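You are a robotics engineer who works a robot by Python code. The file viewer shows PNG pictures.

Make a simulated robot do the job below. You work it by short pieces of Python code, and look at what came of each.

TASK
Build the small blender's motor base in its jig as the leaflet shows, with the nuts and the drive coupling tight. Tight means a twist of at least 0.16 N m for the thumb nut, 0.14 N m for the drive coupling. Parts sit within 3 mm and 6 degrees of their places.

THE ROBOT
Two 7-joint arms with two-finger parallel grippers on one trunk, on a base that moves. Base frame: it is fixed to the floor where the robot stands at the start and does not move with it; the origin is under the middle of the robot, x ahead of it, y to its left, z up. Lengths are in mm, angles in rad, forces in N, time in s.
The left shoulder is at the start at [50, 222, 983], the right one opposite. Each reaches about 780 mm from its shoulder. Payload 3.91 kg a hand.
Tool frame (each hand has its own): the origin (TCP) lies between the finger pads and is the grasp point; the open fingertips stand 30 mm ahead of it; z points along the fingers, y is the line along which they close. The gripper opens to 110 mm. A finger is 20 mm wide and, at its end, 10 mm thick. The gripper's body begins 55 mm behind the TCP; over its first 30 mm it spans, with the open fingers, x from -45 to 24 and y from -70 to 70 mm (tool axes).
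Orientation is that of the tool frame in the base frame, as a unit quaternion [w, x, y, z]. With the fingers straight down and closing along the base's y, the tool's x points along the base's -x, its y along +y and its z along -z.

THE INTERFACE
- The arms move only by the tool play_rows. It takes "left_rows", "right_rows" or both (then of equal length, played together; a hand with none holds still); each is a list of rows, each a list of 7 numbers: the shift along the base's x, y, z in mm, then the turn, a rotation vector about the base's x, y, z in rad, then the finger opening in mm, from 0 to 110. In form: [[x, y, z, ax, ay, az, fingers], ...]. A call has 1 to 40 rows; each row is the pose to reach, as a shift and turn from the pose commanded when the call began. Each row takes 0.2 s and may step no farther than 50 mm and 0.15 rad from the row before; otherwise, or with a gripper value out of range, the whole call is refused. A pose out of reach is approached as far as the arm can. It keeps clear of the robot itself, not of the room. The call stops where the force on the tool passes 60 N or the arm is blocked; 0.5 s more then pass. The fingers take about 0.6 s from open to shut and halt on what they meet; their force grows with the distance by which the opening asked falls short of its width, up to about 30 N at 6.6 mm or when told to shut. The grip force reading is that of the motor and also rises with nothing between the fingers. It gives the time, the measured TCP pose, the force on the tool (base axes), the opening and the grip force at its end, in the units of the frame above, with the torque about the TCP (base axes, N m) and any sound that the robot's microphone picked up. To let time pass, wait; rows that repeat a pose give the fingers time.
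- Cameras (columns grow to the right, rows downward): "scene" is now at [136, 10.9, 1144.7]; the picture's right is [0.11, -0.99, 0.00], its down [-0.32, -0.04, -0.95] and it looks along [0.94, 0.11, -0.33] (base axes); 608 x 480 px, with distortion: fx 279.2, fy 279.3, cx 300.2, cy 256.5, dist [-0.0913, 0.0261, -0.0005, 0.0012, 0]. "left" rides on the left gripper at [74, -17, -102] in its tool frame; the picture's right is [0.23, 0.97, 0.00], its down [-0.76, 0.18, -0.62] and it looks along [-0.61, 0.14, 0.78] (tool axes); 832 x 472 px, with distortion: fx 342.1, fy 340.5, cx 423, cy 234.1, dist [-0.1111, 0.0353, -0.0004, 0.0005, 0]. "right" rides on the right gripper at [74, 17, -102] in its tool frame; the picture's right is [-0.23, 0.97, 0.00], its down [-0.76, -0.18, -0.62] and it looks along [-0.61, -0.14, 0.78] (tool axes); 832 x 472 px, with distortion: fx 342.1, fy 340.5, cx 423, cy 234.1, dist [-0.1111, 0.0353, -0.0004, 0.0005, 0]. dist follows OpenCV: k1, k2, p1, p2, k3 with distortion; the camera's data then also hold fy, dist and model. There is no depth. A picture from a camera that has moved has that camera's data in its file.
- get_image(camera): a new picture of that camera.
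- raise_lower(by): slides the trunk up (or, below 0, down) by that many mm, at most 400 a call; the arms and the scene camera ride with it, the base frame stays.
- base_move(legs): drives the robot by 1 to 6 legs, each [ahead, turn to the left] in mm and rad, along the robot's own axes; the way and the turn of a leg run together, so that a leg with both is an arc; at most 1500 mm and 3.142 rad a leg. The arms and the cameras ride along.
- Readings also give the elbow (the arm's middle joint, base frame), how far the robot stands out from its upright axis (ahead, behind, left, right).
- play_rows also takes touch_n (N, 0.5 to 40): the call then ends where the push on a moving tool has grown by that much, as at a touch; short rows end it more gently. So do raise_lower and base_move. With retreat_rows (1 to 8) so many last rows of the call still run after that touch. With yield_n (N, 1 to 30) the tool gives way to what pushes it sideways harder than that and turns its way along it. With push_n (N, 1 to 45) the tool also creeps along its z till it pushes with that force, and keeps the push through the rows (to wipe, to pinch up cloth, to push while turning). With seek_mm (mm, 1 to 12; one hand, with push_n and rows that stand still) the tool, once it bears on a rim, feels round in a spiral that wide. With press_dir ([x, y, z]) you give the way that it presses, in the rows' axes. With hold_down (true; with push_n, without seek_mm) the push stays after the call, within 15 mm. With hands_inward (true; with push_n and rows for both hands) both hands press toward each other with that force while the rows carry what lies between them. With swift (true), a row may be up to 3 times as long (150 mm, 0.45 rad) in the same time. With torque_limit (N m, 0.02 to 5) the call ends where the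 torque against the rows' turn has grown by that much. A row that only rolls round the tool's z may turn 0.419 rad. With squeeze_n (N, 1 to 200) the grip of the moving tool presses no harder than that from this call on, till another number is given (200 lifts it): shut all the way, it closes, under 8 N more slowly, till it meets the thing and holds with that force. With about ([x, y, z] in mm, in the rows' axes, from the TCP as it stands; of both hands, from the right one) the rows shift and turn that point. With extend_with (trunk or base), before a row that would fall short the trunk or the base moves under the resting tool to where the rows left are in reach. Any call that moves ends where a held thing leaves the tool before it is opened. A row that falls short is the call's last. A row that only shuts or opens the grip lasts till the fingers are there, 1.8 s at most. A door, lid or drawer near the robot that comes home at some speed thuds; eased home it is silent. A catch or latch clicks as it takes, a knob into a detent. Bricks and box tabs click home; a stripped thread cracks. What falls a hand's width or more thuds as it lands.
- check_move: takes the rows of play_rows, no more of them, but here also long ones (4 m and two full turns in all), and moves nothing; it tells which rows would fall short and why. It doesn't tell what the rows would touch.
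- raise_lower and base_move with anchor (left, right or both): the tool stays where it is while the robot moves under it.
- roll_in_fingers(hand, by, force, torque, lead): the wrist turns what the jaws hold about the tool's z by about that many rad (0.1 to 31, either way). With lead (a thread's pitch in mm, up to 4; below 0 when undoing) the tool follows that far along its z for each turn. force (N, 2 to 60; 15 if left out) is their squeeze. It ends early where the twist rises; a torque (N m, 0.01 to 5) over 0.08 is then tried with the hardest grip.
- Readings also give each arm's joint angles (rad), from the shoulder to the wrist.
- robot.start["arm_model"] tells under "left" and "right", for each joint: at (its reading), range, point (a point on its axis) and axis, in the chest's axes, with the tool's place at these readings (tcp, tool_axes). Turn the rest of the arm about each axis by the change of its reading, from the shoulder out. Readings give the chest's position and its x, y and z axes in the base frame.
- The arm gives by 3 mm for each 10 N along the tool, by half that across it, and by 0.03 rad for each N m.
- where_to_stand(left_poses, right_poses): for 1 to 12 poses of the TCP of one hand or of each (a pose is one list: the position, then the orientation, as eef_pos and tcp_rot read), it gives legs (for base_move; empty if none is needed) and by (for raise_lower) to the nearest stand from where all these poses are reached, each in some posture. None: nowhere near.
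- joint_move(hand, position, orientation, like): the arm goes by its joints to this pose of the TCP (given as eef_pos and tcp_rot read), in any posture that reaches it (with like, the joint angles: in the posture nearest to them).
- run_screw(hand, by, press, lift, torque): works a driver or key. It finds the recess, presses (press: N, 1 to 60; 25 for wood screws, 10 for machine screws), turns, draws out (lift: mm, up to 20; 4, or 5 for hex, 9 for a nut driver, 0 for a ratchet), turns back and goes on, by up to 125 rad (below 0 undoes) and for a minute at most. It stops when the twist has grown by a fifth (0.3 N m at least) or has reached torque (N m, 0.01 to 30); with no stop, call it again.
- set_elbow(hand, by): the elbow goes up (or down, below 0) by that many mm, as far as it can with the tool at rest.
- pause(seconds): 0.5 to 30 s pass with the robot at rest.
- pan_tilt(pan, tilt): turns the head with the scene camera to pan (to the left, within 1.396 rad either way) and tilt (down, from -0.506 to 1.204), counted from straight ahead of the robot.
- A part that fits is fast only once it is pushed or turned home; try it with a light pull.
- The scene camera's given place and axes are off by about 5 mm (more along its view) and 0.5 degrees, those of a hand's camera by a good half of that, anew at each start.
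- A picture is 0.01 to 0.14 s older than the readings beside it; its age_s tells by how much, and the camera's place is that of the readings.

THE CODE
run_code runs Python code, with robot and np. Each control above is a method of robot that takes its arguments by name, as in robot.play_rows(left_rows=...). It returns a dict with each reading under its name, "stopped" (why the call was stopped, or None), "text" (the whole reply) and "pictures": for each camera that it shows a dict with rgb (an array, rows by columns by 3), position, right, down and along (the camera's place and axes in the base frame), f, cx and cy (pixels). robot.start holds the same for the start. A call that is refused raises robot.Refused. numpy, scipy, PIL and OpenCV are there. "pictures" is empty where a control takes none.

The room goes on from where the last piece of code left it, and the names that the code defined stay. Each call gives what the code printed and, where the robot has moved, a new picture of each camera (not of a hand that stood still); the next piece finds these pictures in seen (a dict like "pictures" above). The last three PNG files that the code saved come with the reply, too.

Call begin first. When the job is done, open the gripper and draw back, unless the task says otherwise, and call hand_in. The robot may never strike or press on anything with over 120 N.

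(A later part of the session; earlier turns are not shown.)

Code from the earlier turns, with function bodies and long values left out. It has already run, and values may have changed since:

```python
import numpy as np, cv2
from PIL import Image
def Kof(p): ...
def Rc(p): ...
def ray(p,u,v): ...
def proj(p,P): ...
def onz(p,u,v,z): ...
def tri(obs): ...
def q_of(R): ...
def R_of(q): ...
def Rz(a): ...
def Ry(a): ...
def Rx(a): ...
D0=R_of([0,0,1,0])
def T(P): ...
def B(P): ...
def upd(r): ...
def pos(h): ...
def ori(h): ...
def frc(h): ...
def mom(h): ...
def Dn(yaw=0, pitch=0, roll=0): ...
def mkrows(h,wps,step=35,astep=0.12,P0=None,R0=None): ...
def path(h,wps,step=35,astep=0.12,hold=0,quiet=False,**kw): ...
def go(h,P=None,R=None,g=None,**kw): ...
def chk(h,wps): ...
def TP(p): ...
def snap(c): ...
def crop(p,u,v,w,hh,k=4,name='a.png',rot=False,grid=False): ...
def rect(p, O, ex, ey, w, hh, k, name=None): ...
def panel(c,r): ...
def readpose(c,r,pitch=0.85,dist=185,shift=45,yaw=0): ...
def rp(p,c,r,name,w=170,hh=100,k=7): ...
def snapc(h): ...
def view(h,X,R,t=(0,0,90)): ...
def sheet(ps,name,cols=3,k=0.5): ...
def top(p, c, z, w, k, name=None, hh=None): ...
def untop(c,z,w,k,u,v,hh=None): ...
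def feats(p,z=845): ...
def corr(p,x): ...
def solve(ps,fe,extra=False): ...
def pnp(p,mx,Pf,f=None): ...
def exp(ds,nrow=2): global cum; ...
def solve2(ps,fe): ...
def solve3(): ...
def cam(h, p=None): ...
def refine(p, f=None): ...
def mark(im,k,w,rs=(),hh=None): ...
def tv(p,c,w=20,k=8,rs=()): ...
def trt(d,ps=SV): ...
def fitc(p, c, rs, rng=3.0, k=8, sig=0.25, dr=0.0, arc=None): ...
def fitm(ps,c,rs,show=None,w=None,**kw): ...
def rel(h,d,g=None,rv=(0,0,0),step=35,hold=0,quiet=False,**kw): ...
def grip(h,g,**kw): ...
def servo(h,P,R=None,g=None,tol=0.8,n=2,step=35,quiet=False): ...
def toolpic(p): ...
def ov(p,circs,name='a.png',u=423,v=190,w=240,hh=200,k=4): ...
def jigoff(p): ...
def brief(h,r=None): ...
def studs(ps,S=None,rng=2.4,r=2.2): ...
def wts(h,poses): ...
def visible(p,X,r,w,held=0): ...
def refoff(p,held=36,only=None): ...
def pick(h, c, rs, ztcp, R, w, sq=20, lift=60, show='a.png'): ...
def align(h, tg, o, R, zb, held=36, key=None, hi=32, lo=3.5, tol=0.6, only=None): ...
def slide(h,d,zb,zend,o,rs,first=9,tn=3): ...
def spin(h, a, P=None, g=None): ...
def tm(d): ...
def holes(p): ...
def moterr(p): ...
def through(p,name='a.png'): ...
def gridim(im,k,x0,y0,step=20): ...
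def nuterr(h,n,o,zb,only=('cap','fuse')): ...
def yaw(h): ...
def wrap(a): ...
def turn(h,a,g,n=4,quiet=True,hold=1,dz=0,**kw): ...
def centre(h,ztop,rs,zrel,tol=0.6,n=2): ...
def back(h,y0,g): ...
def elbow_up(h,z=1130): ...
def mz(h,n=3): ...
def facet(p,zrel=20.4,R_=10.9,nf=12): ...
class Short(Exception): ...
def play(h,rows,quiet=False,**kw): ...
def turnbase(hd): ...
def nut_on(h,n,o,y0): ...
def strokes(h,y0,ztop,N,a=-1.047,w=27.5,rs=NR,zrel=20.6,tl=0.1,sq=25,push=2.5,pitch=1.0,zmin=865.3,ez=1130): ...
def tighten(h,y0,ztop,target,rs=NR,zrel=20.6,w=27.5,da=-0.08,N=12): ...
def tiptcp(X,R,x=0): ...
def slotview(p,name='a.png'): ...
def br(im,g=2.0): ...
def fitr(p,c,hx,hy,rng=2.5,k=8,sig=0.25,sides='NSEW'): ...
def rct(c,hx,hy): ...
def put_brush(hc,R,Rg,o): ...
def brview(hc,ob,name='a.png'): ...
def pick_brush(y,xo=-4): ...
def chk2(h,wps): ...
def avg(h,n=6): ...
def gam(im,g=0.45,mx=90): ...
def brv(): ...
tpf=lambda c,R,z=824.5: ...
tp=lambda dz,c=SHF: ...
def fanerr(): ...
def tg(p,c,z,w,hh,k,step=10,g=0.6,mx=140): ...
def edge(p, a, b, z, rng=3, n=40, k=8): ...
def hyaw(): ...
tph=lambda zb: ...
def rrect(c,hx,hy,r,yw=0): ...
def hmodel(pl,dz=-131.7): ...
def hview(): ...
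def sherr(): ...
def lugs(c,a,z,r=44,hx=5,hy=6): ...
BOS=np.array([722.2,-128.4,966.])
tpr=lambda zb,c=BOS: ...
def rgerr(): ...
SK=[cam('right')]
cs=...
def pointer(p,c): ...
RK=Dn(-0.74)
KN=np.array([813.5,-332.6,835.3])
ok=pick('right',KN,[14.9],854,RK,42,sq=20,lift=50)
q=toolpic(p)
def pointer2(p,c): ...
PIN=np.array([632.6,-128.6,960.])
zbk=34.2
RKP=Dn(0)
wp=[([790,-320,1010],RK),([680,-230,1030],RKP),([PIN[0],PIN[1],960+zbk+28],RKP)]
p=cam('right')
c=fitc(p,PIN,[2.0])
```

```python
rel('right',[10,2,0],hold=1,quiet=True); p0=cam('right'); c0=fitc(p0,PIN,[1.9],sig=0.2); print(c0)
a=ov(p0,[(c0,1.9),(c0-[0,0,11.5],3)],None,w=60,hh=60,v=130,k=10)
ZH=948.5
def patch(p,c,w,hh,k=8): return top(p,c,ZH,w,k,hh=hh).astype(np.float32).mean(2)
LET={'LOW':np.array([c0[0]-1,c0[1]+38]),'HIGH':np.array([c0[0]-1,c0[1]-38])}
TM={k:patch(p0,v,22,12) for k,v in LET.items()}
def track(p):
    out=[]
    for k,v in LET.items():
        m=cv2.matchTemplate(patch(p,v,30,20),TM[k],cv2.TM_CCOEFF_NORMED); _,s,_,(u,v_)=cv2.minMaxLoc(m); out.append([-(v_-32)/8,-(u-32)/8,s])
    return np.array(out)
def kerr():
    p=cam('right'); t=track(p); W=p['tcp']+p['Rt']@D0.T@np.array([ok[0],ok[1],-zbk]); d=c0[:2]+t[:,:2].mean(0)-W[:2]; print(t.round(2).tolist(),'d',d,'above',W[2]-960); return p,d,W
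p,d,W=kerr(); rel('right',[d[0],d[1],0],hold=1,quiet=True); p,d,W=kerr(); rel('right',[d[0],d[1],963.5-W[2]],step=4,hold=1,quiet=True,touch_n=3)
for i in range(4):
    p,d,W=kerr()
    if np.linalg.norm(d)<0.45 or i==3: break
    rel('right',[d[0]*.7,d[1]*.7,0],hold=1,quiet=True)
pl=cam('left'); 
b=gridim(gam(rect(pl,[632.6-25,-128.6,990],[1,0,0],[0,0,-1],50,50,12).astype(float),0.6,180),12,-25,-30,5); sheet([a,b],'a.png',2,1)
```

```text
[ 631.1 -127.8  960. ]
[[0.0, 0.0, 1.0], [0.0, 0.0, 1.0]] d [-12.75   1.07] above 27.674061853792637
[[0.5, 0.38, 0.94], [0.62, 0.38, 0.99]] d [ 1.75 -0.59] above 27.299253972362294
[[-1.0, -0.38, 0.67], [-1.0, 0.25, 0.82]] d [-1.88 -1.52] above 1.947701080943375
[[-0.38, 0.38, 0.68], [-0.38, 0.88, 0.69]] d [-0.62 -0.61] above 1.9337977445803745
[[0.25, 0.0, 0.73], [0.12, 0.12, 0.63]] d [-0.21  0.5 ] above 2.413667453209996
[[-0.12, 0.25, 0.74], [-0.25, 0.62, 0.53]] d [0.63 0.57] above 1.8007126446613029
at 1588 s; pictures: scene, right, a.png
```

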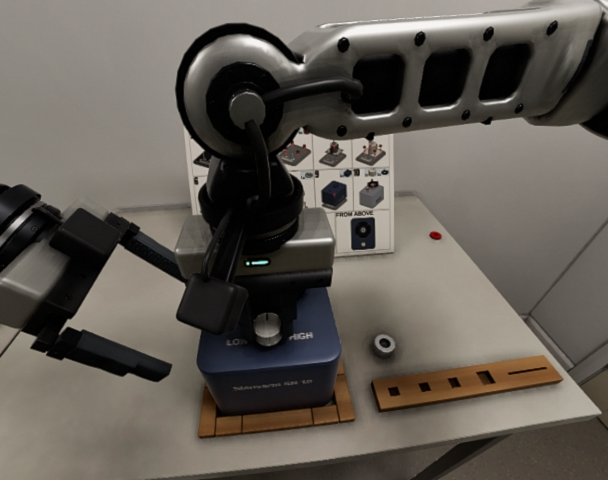

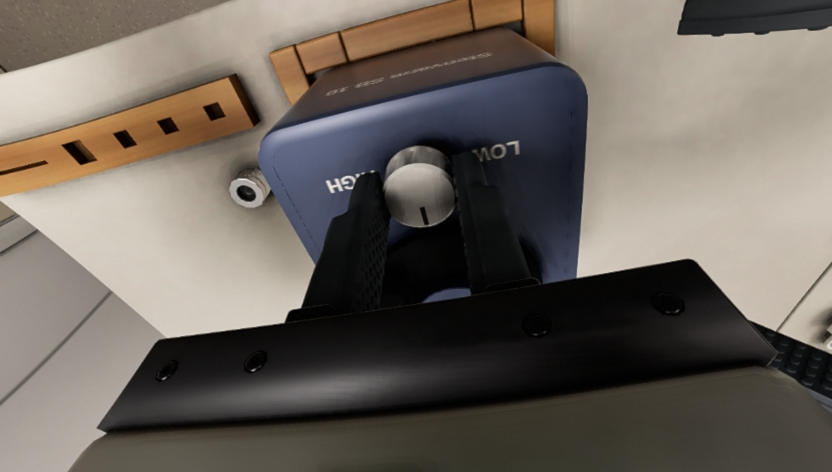

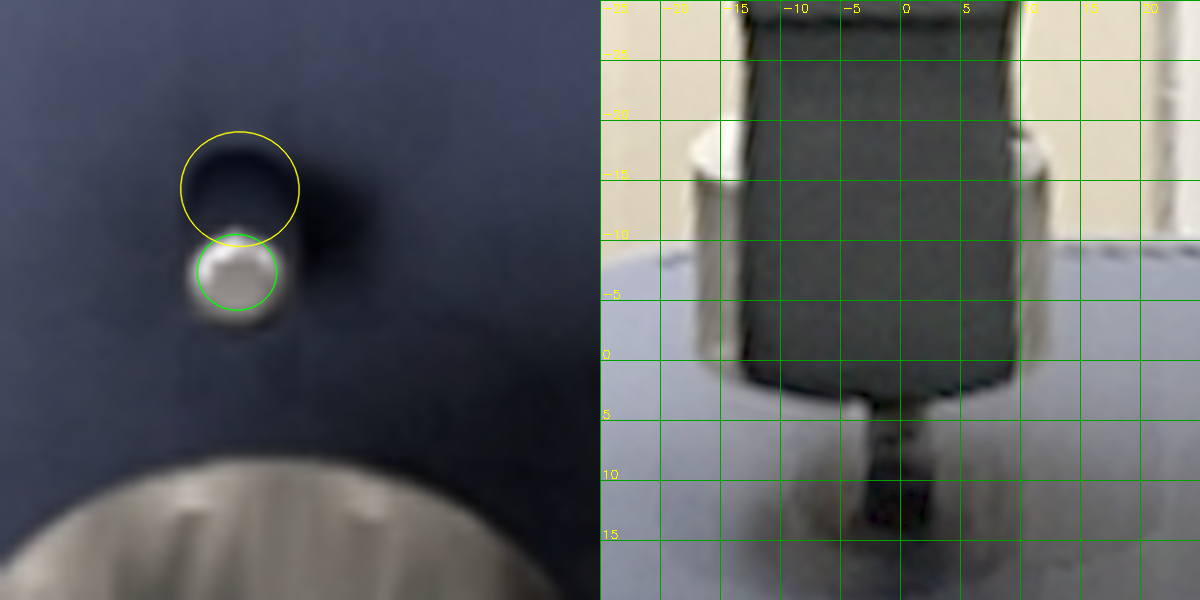

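```python
def side():
    pl=avg('left',2); im=gridim(gam(rect(pl,[632.6-25,-128.6,990],[1,0,0],[0,0,-1],50,50,16).astype(float),0.6,180),16,-25,-30,5); Image.fromarray(im).save('a.png')
rel('right',[1.7,0.3,0],hold=1); p,d,W=kerr(); side()
```

```text
R t=1589 P [ 630.4 -129.7  996.5] z [0.004, -0.0, -1.0] yaw 0.002 F [-0.1 -0.2 -0.4] M [-0.   -0.02 -0.02] open 29.5 gf 18.2 elb [ 647. -415. 1200.] | stop:  | right roll: [5.236, -1.571]
[[-0.62, -0.75, 0.72], [-0.75, -0.62, 0.7]] d [-0.63 -0.03] above 2.5989412788441086
at 1589 s; pictures: scene, a.png
```

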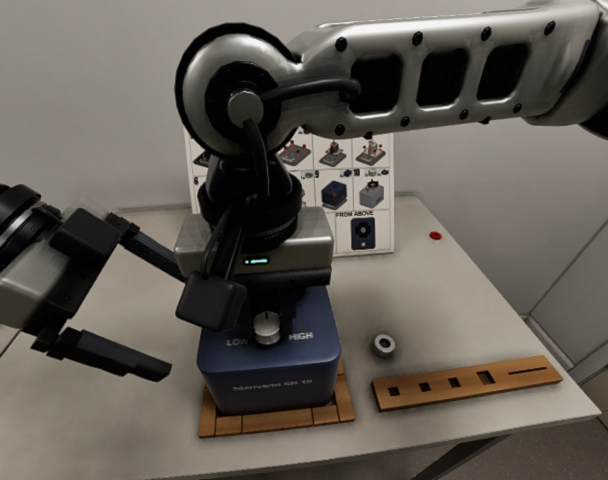

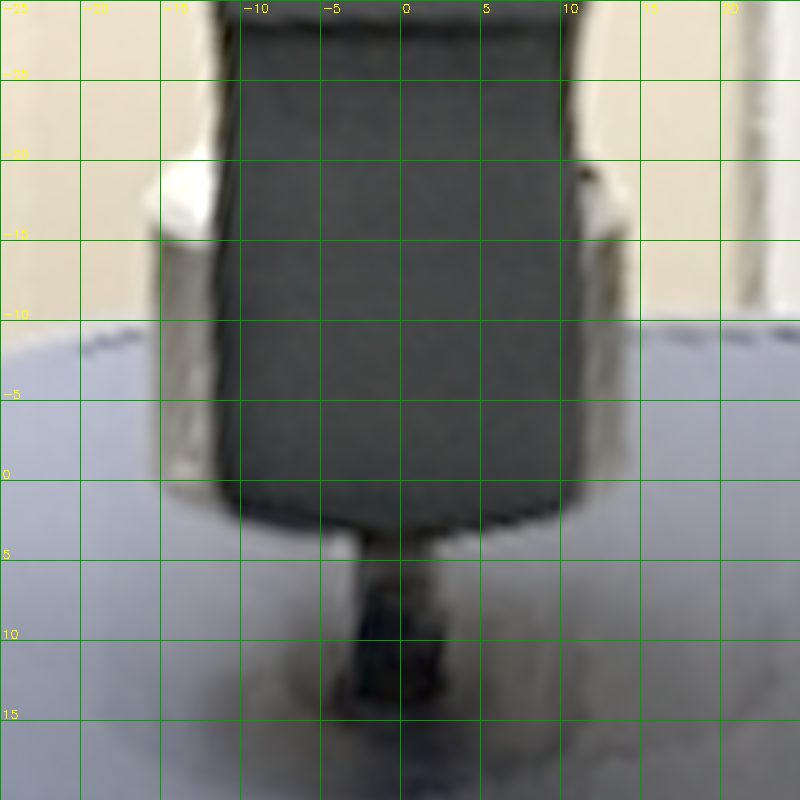

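```python
rel('right',[0.2,0,-17],step=0.9,touch_n=3.5,hold=1); p,d,W=kerr(); print('bottom',W[2]); side()
```

```text
R t=1593 P [ 633.6 -127.4  982.2] z [0.004, -0.0, -1.0] yaw 0.002 F [ 0.8 -0.1 -0.3] M [-0.02  0.02  0.  ] open 29.5 gf 17.8 elb [ 650. -416. 1193.] | stop: stopped in row 20 (right hand): the force on the tool changed by as much as was asked | right roll: [5.236, -1.571] ; heard: snap
[[0.62, 0.12, 0.62], [0.38, 0.62, 0.62]] d [-1.57  0.15] above -12.012184032310074
bottom 947.9878159676899
at 1593 s; pictures: scene, right, a.png
```

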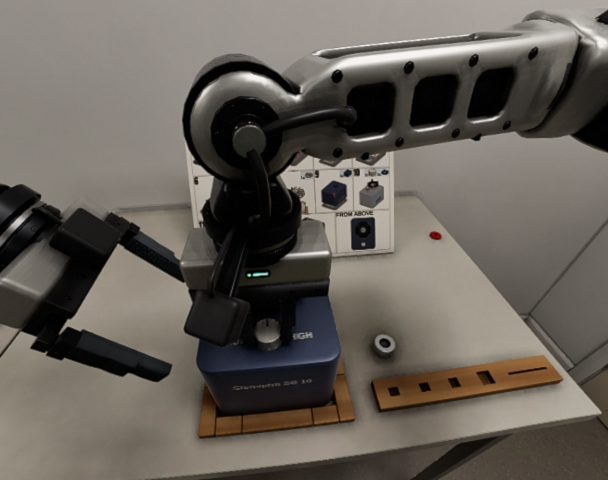

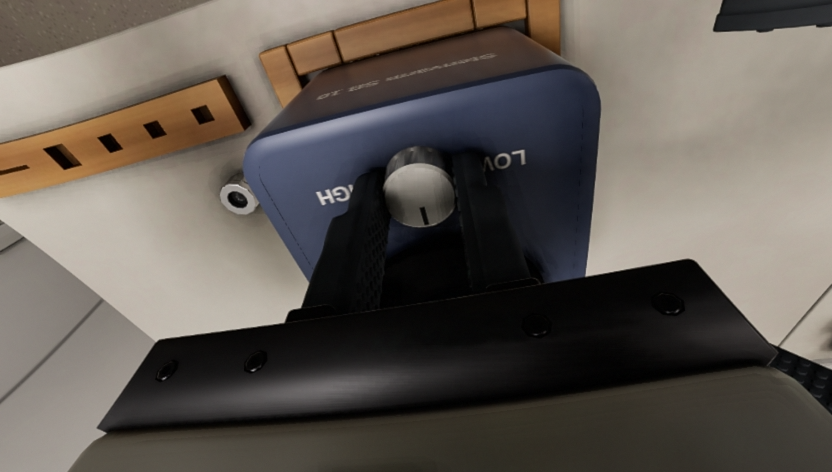

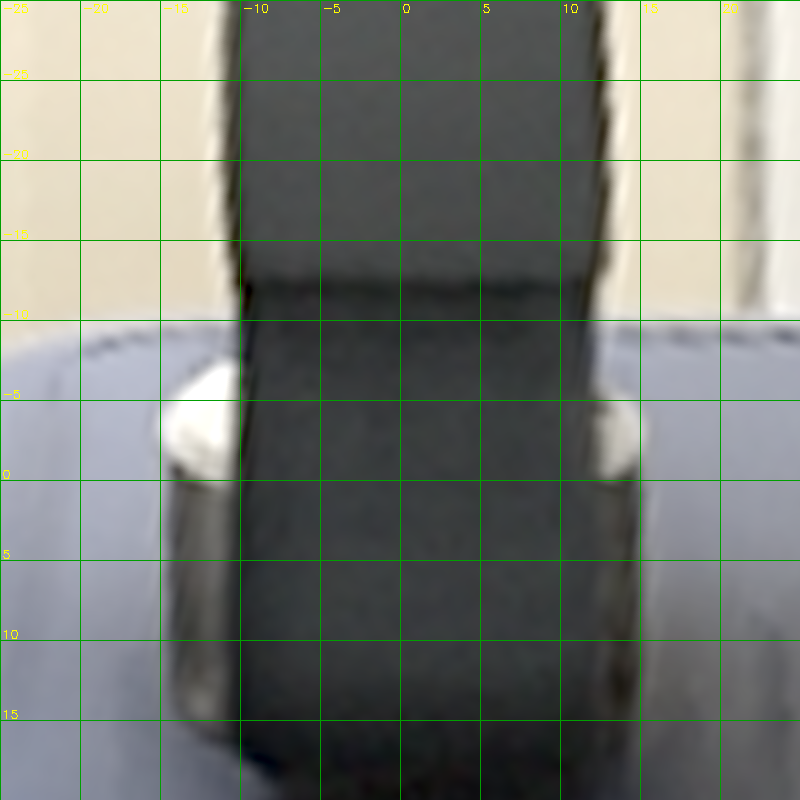

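```python
grip('right',42); rel('right',[0,0,20],step=7,quiet=True); rel('right',[0,0,40],step=20,hold=1)
p=cam('right'); c=fitc(p,[632.6,-128.4,963.3],[14.9]); print(c,pointer2(p,c+[0,0,1.3])); ov(p,[(c,14.9)],'a.png',w=240,hh=200,v=150,k=4)
go('left',[670,140,1080],Dn(-np.pi/2,0.2),quiet=True)
path('right',[([660,-300,1050],Dn(-0.4,0.1)),([700,-520,1020],Dn(-0.8,0.0))])
turnbase(0.45)
WS=np.array([953,-530,826.])
for yw in (-0.3,-0.8): print(chk2('right',[([860,-480,960],Dn(yw)),([950,-530,900],Dn(yw)),([953,-530,851],Dn(yw))]))
```

```text
R t=1594 P [ 633.6 -127.4  982.2] z [0.004, -0.0, -1.0] yaw 0.002 F [-0.2  0.  -0.3] M [-0.   -0.01  0.04] open 42.3 gf 0.0 elb [ 650. -416. 1193.] | stop:  | right roll: [5.236, -1.571]
R t=1596 P [ 631.7 -129.3 1043.6] z [0.004, -0.0, -1.0] yaw 0.002 F [ 0.8  0.1 -0.3] M [-0.04 -0.02  0.  ] open 42.3 gf 0.1 elb [ 638. -416. 1219.] | stop:  | right roll: [5.061, -1.571]
[ 632.8 -128.4  963.3] (np.float64(-0.0), np.float64(-0.2))
R t=1601 P [ 701.  -517.5 1021.1] z [0.0, 0.0, -1.0] yaw -0.796 F [-1.   0.2 -0.6] M [-0.04 -0.01  0.01] open 42.3 gf 0.1 elb [ 451. -636. 1128.] | stop:  | right roll: [4.712, -1.047]
None [347.0, -54.8, 0.66] [ 327.33 -129.04 1094.2 ]
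R t=1602 P [ 833.2 -314.1 1020. ] z [0.0, 0.0, -1.0] yaw -0.340 F [0.  0.  0.8] M [ 0.    0.02 -0.06] open 42.3 gf 0.1 elb [ 662. -530. 1130.] | stop:  | 
L t=1602 P [ 515.7  263.5 1081.9] z [0.085, -0.178, -0.98] yaw -1.118 F [ 1.2  0.3 -1.3] M [-0.   -0.02  0.01] open 109.1 gf 0.0 elb [ 231.  373. 1195.] | stop:  | 
every row is in reach
every row is in reach
at 1602 s; pictures: scene, right, left, a.png
```

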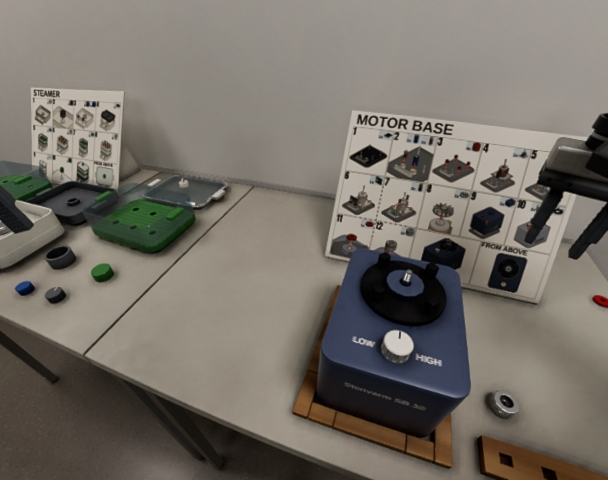

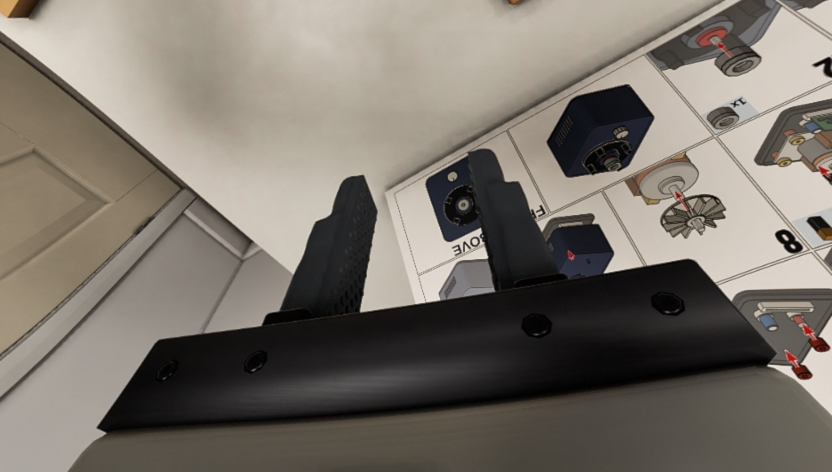

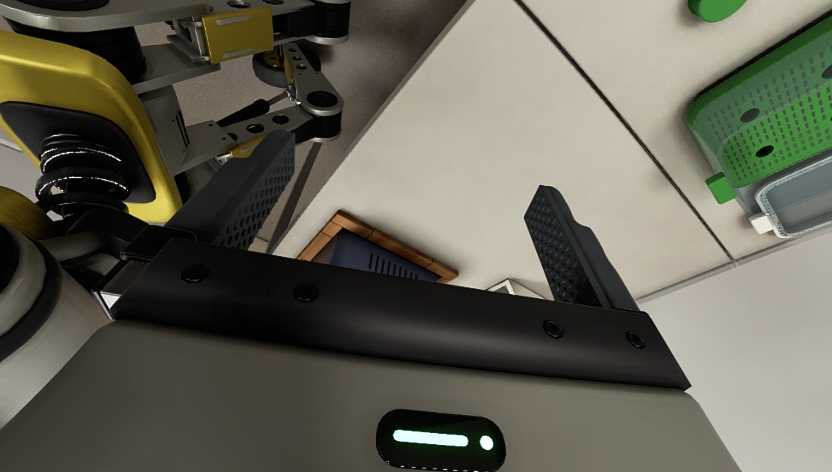

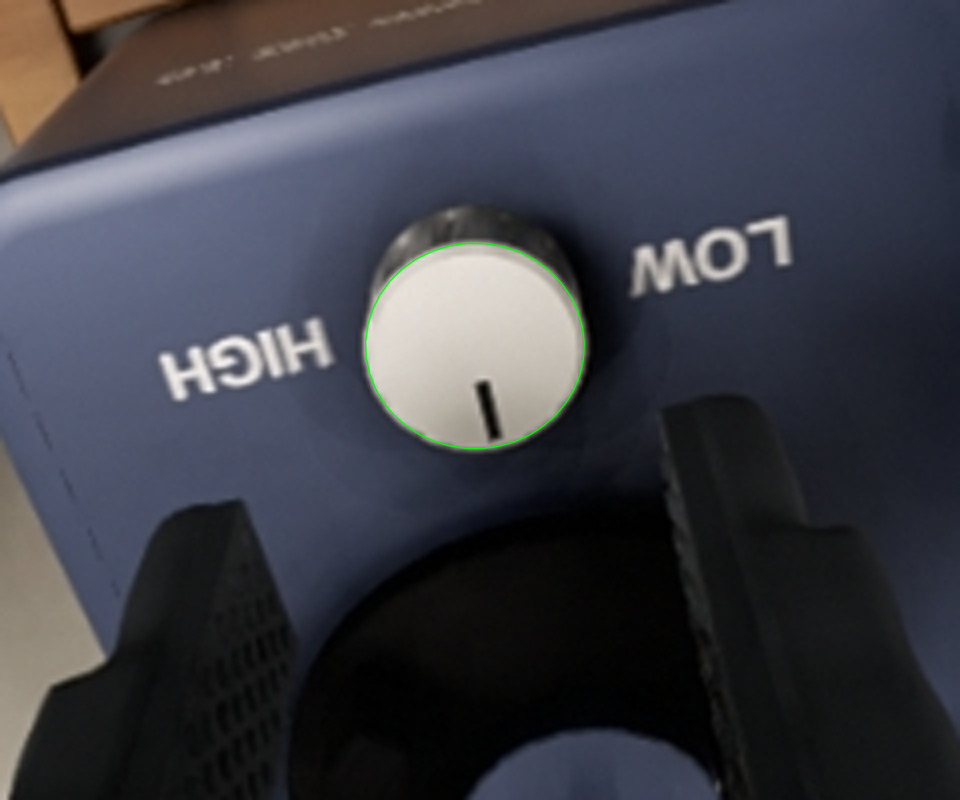

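```python
RW=Dn(-0.5)
path('right',[([860,-480,960],RW),([935,-525,900],RW)],hold=1,quiet=True); SW2=[cam('right')]
go('right',[953,-530,885],Dn(-1.7),42,hold=1,quiet=True); SW2.append(cam('right'))
go('right',[953,-530,880],RW,42,hold=1); SW2.append(cam('right'))
for it in range(2):
    P,cs,e=fitm(SW2,WS,[4.4,13],show='a.png',w=40,rng=4); print(P,cs.round(1).tolist()); WS=P
print([fitc(p,c,[13],dr=1.5,rng=1)[1] for p,c in zip(SW2,cs)],[fitc(p,c,[4.4],dr=0.9,rng=1)[1] for p,c in zip(SW2,cs)])
ov(SW2[2],[(cs[2],13),(cs[2],4.4),(np.r_[cs[2][:2],820.3],13)],'b.png',w=110,hh=100,v=145,k=8)
```

```text
R t=1610 P [ 952.3 -530.5  877.2] z [-0.001, -0.002, -1.0] yaw -0.499 F [-0.6  0.5  0.3] M [ 0.03 -0.01  0.01] open 42.3 gf 0.0 elb [ 666. -532. 1098.] | stop:  | right roll: [5.585, -0.349]
[ 952.85 -529.48  826.16] [[953.1, -529.9, 826.0], [952.8, -529.3, 826.0], [952.8, -529.4, 826.0]]
[ 952.88 -529.39  826.22] [[953.0, -529.8, 826.2], [952.8, -529.2, 826.2], [952.8, -529.3, 826.2]]
[np.float64(0.7499999999999987), np.float64(0.7499999999999987), np.float64(0.7499999999999987)] [np.float64(1.1102230246251565e-16), np.float64(1.1102230246251565e-16), np.float64(1.1102230246251565e-16)]
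at 1610 s; pictures: scene, right, a.png, b.png
```

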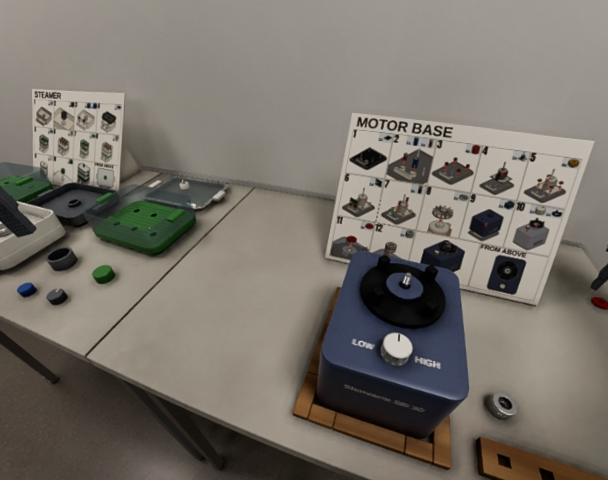

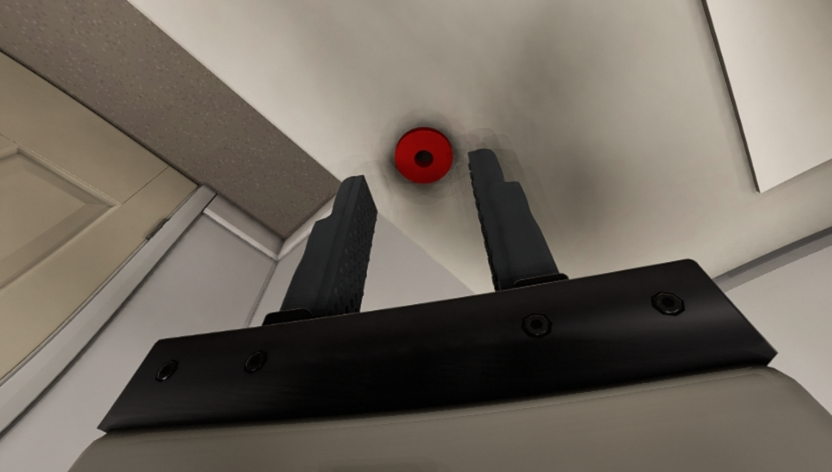

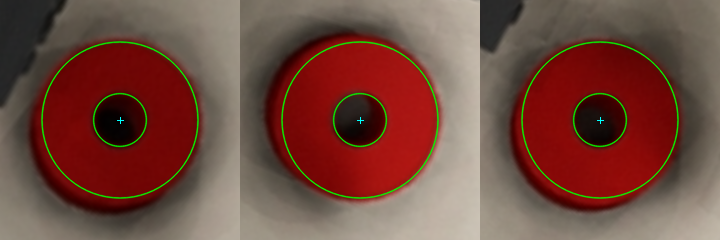

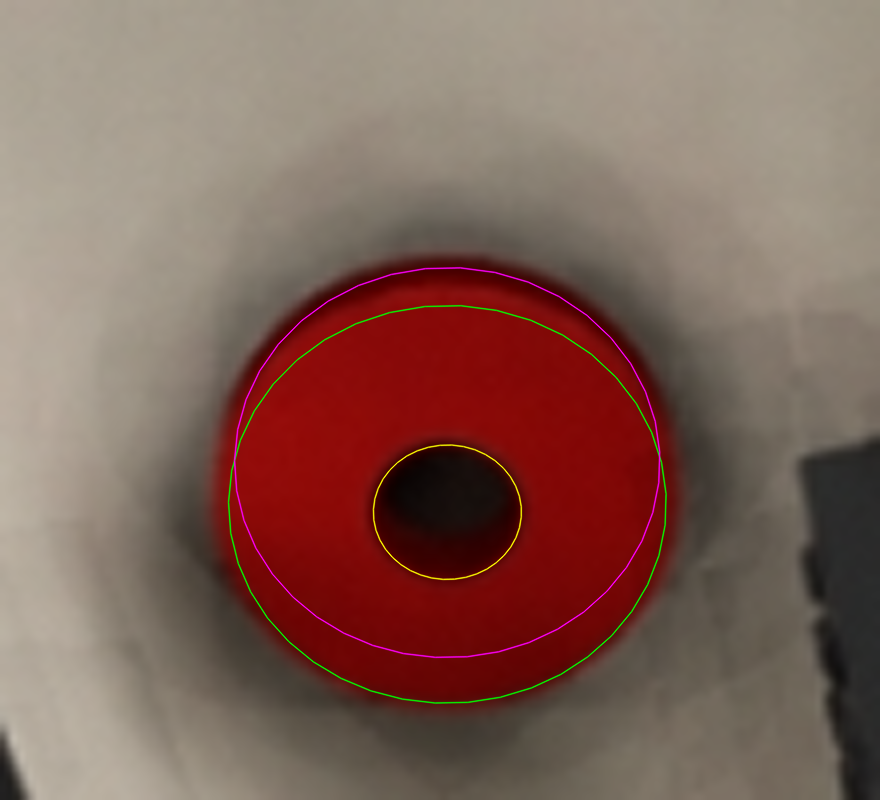

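```python
WR=[4.4]
p=cam('right'); c=fitc(p,WS,WR); d=c-p['tcp']
rel('right',[d[0],d[1],852.3-p['tcp'][2]],40,step=4,touch_n=3,hold=1)
for i in range(4):
    p=cam('right'); c=fitc(p,c,WR); d=c-p['tcp']; d[2]=851.5-p['tcp'][2]; print('off',d)
    if (np.abs(d[:2]).max()<1.0 and abs(d[2])<0.6) or i==3: break
    rel('right',d*.8,hold=1,quiet=True,touch_n=3)
grip('right',0,squeeze_n=18); p=cam('right'); zt=826.2-p['tcp'][2]; print(zt,fitc(toolpic(p),[0,0,zt],WR))
rel('right',[0,0,8],step=3,quiet=True); rel('right',[0,0,30],step=12,hold=1)
p=cam('right'); q=toolpic(p); ow=fitc(q,[0,0,zt],WR); print(ow); ov(q,[(ow,4.4),(ow-[0,0,0.8],14),(ow-[0,0,5.2],14)],'a.png',w=130,hh=110,v=175,k=7)
```

```text
R t=1612 P [ 952.7 -529.6  852.8] z [-0.001, -0.002, -1.0] yaw -0.499 F [ 0.8 -0.5 -0.3] M [ 0.01 -0.02  0.01] open 40.7 gf 0.0 elb [ 667. -528. 1089.] | stop:  | right roll: [5.585, -0.349]
off [ 0.3   0.03 -1.72]
off [-0.63 -0.62 -0.06]
R t=1614 P [ 952.1 -529.   851.3] z [-0.001, -0.002, -1.0] yaw -0.499 F [-0.4 -0.5  0.3] M [ 0.03 -0.01  0.01] open 26.4 gf 17.8 elb [ 670. -527. 1089.] | stop:  | right roll: [5.585, -0.349]
-25.303491984392394 [  0.   -0.3 -25.3]
R t=1616 P [ 951.8 -530.2  890.4] z [-0.001, -0.002, -1.0] yaw -0.497 F [ 0.4 -0.7  0.5] M [-0.01 -0.03 -0.01] open 26.3 gf 16.7 elb [ 670. -530. 1097.] | stop:  | right roll: [5.585, -0.349]
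[ -0.5  -0.2 -25.3]
at 1616 s; pictures: scene, right, a.png
```

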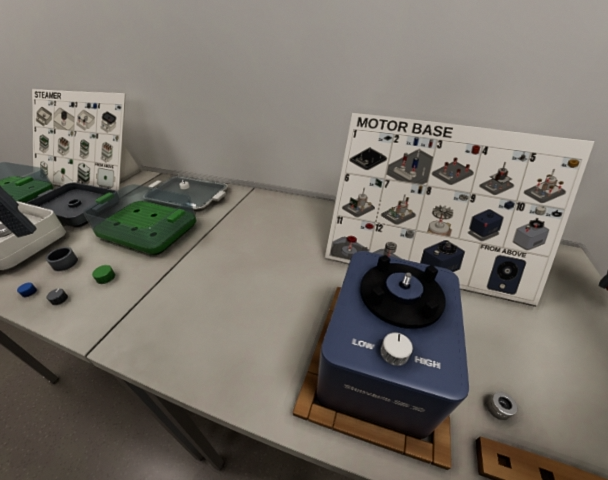

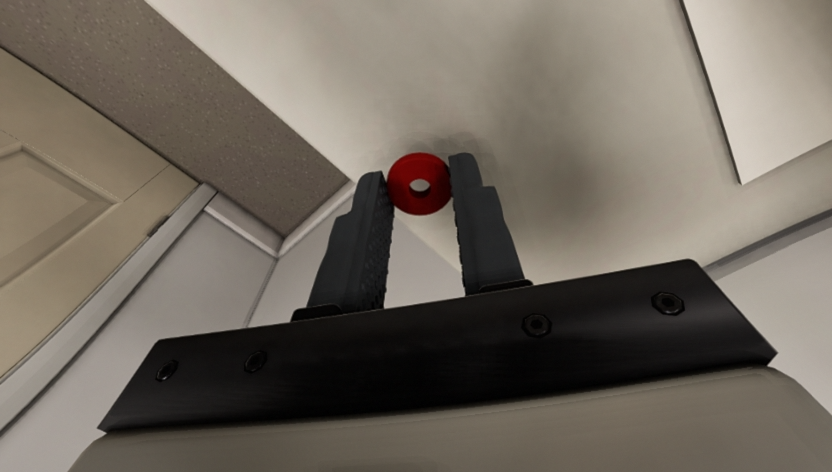

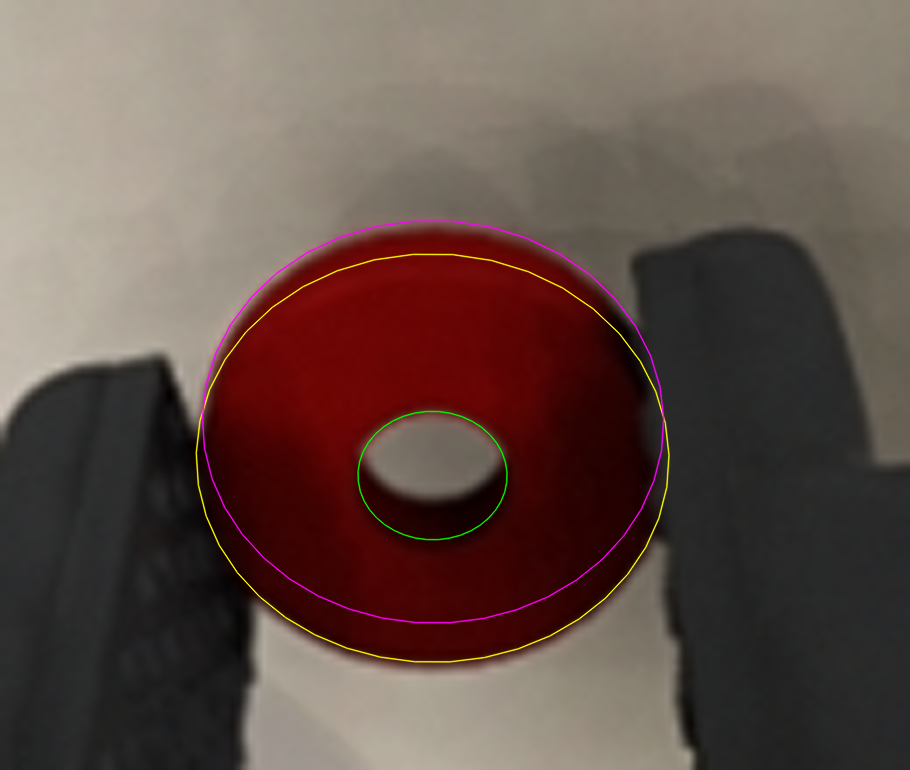

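```python
ow=np.array([0,-0.3,-25.3]); zbw=31.2
path('right',[([880,-490,960],RW),([840,-300,1030],Dn(-0.3))],step=30,quiet=True)
turnbase(0)
go('left',[715,-10,1025],Dn(-np.pi/2,0.85),hold=1)
RWP=Dn(-0.1); wp=[([715,-300,1060],RWP),([730,-128.4,984.2+zbw+30],RWP)]; print(chk2('right',wp+[([722.3,-128.4,995],RWP)]))
path('right',wp,step=30,hold=1)
p=cam('right'); c=fitc(p,BOS,[7.3]); s=fitc(p,[722.3,-128.3,984.2],[2.9]); print(c,s,fitc(toolpic(p),ow,WR))
ov(p,[(c,7.3),(s,2.9)],'a.png',w=130,hh=150,v=150,k=6)
```

```text
None [347.6, -52.0, 0.227] [ 327.59 -127.87 1103.4 ]
R t=1620 P [ 723.1 -499.7 1029.9] z [0.001, 0.002, -1.0] yaw -0.738 F [-0.6  0.2 -0.4] M [-0.01 -0.02 -0.02] open 26.3 gf 17.7 elb [ 482. -629. 1128.] | stop:  | 
L t=1620 P [ 663.5  147.9 1078.8] z [0.006, -0.199, -0.98] yaw -1.550 F [ 0.6  0.1 -0.1] M [-0.01  0.02  0.  ] open 109.1 gf 0.0 elb [ 450.  369. 1200.] | stop:  | 
L t=1622 P [ 716.6   -9.1 1024.8] z [-0.004, -0.747, -0.665] yaw -1.575 F [-0.7 -0.5  1.2] M [ 0.   -0.04  0.  ] open 109.1 gf 0.0 elb [ 520.  343. 1181.] | stop:  | left roll: [5.411, -1.222]
every row is in reach
R t=1625 P [ 729.9 -127.  1046.8] z [-0.001, 0.004, -1.0] yaw -0.100 F [-0.4 -0.4 -0.2] M [-0.   -0.02 -0.04] open 26.3 gf 17.4 elb [ 659. -402. 1194.] | stop:  | right roll: [5.236, -1.396]
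[ 722.6 -128.9  966. ] [ 718.9 -126.1  984.2] [  0.   -0.3 -25.3]
at 1625 s; pictures: scene, right, left, a.png
```

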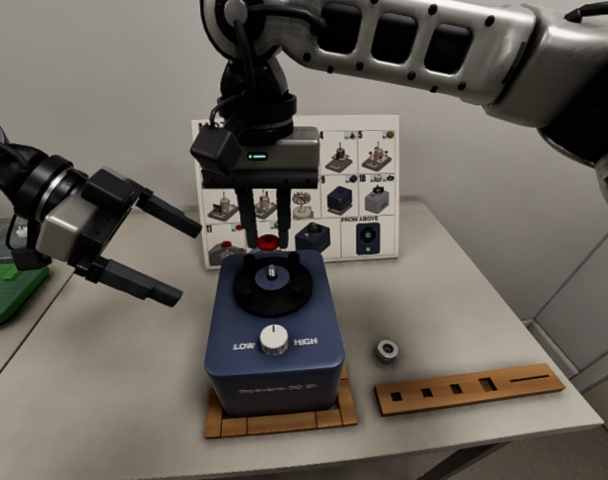

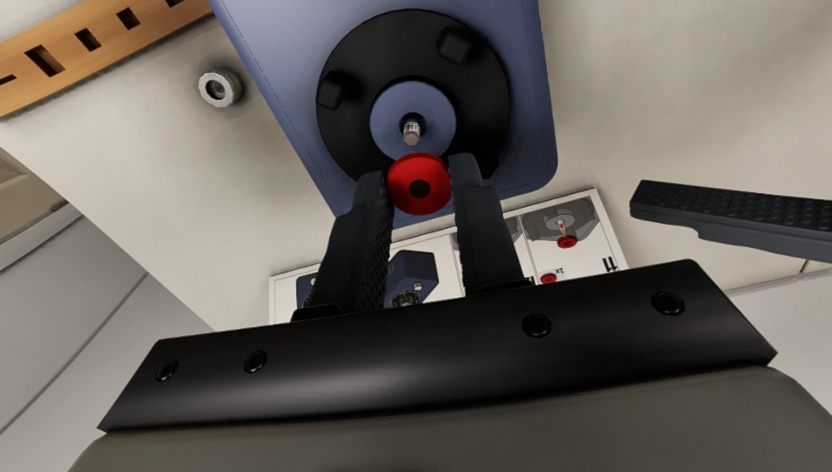

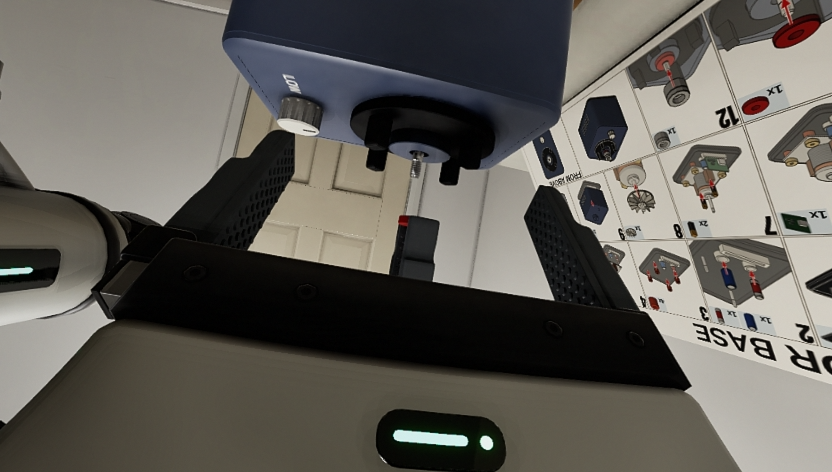

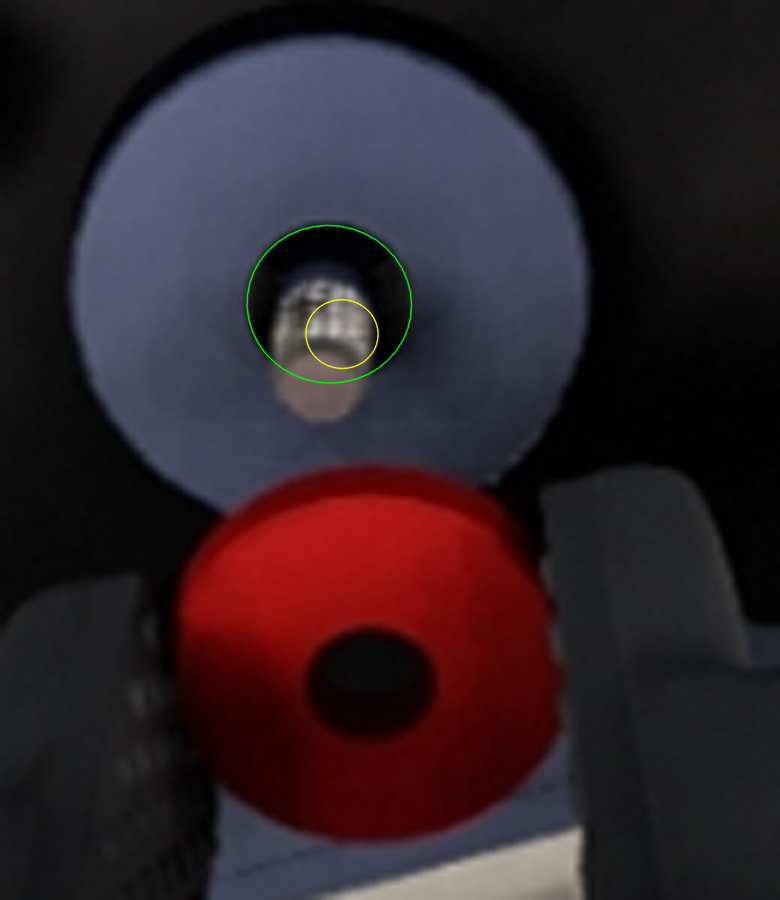

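```python
s=fitc(p,[c[0],c[1],984.2],[2.9],rng=1.2); b0=fitc(p,c,[23],rng=1.2); print(s,b0); dsb=(s-b0)[:2]
def werr(o_,zb,h='right'):
    p=cam(h); b=fitc(p,BOS,[23],rng=2); W=p['tcp']+p['Rt']@D0.T@np.array([o_[0],o_[1],-zb]); d=b[:2]+dsb-W[:2]; print(b,'d',d,'above',W[2]-984.2); return p,d,W,b
def side2(name='a.png'):
    pl=avg('left',2); im=gridim(gam(rect(pl,[722.3-30,-128.4,1010],[1,0,0],[0,0,-1],60,55,14).astype(float),0.6,180),14,-30,-25.8,5); Image.fromarray(im).save(name)
p,d,W,b=werr(ow,zbw); rel('right',[d[0],d[1],984.2+4-W[2]],step=5,hold=1,quiet=True,touch_n=3)
for i in range(4):
    p,d,W,b=werr(ow,zbw)
    if np.linalg.norm(d)<0.5 or i==3: break
    rel('right',[d[0]*.7,d[1]*.7,0],hold=1,quiet=True)
side2(); ov(p,[(b,23),(np.r_[b[:2]+dsb,984.2],2.9)],'b.png',w=130,hh=130,v=160,k=6)
```

```text
[ 722.7 -129.3  984.2] [ 722.3 -128.7  966. ]
[ 722.3 -128.7  966. ] d [-7.41 -1.91] above 30.749982627355166
[ 722.3 -128.2  966. ] d [-0.24  1.8 ] above 2.0918165989088493
[ 722.1 -127.6  966. ] d [-0.76  0.85] above 2.7373300451546356
[ 722.1 -127.8  966. ] d [-0.88  0.16] above 2.29698699915582
[ 722. -128.  966.] d [0.49 0.13] above 2.5425101120507634
at 1629 s; pictures: scene, right, a.png, b.png
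```

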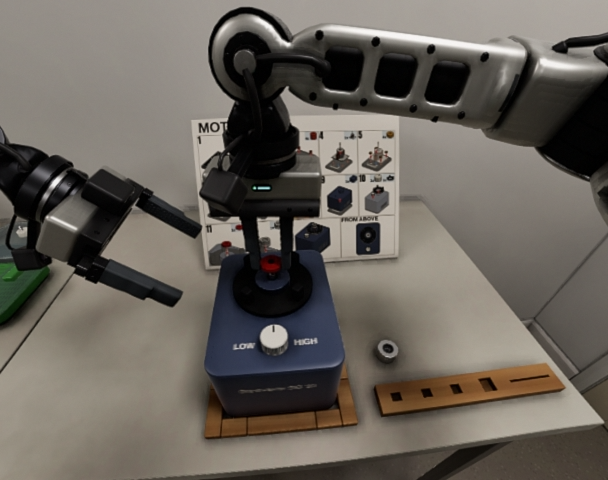

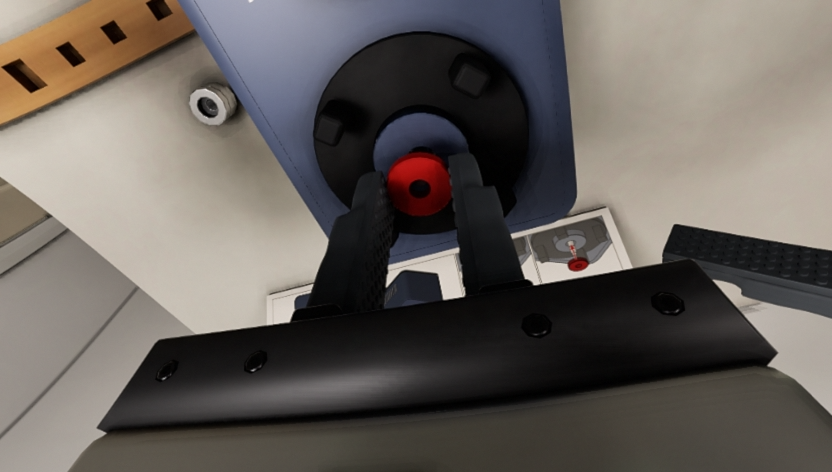

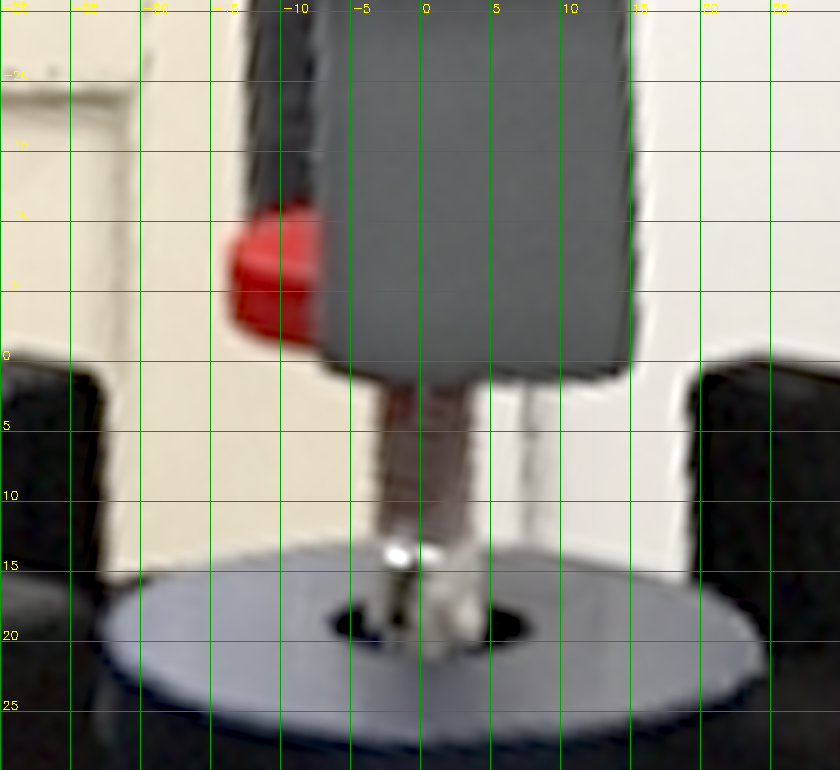

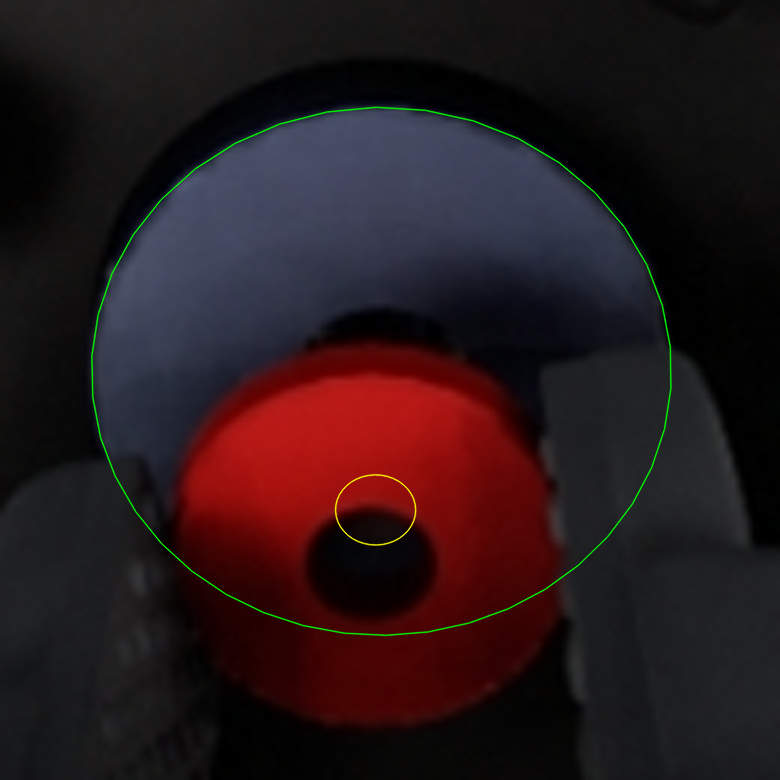

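```python
rel('right',[0.1,0.1,-25],step=1.0,touch_n=3,hold=1); p,d,W,b=werr(ow,zbw); print('bottom',W[2],fitc(toolpic(p),ow,[13.8])); side2(); ov(p,[(b,23)],'b.png',w=130,hh=130,v=170,k=6)
```

```text
R t=1633 P [ 722.2 -127.6 1003. ] z [-0.001, 0.004, -1.0] yaw -0.100 F [-1.  -0.4  0.6] M [ 0.02  0.01 -0.01] open 26.3 gf 17.3 elb [ 666. -408. 1170.] | stop: stopped in row 19 (right hand): the force on the tool changed by as much as was asked | right roll: [5.236, -1.396]
[ 722.4 -127.5  966. ] d [ 0.45 -0.83] above -12.291730762900897
bottom 971.9082692370991 [ -0.6  -0.3 -25.3]
at 1633 s; pictures: scene, right, a.png, b.png
```

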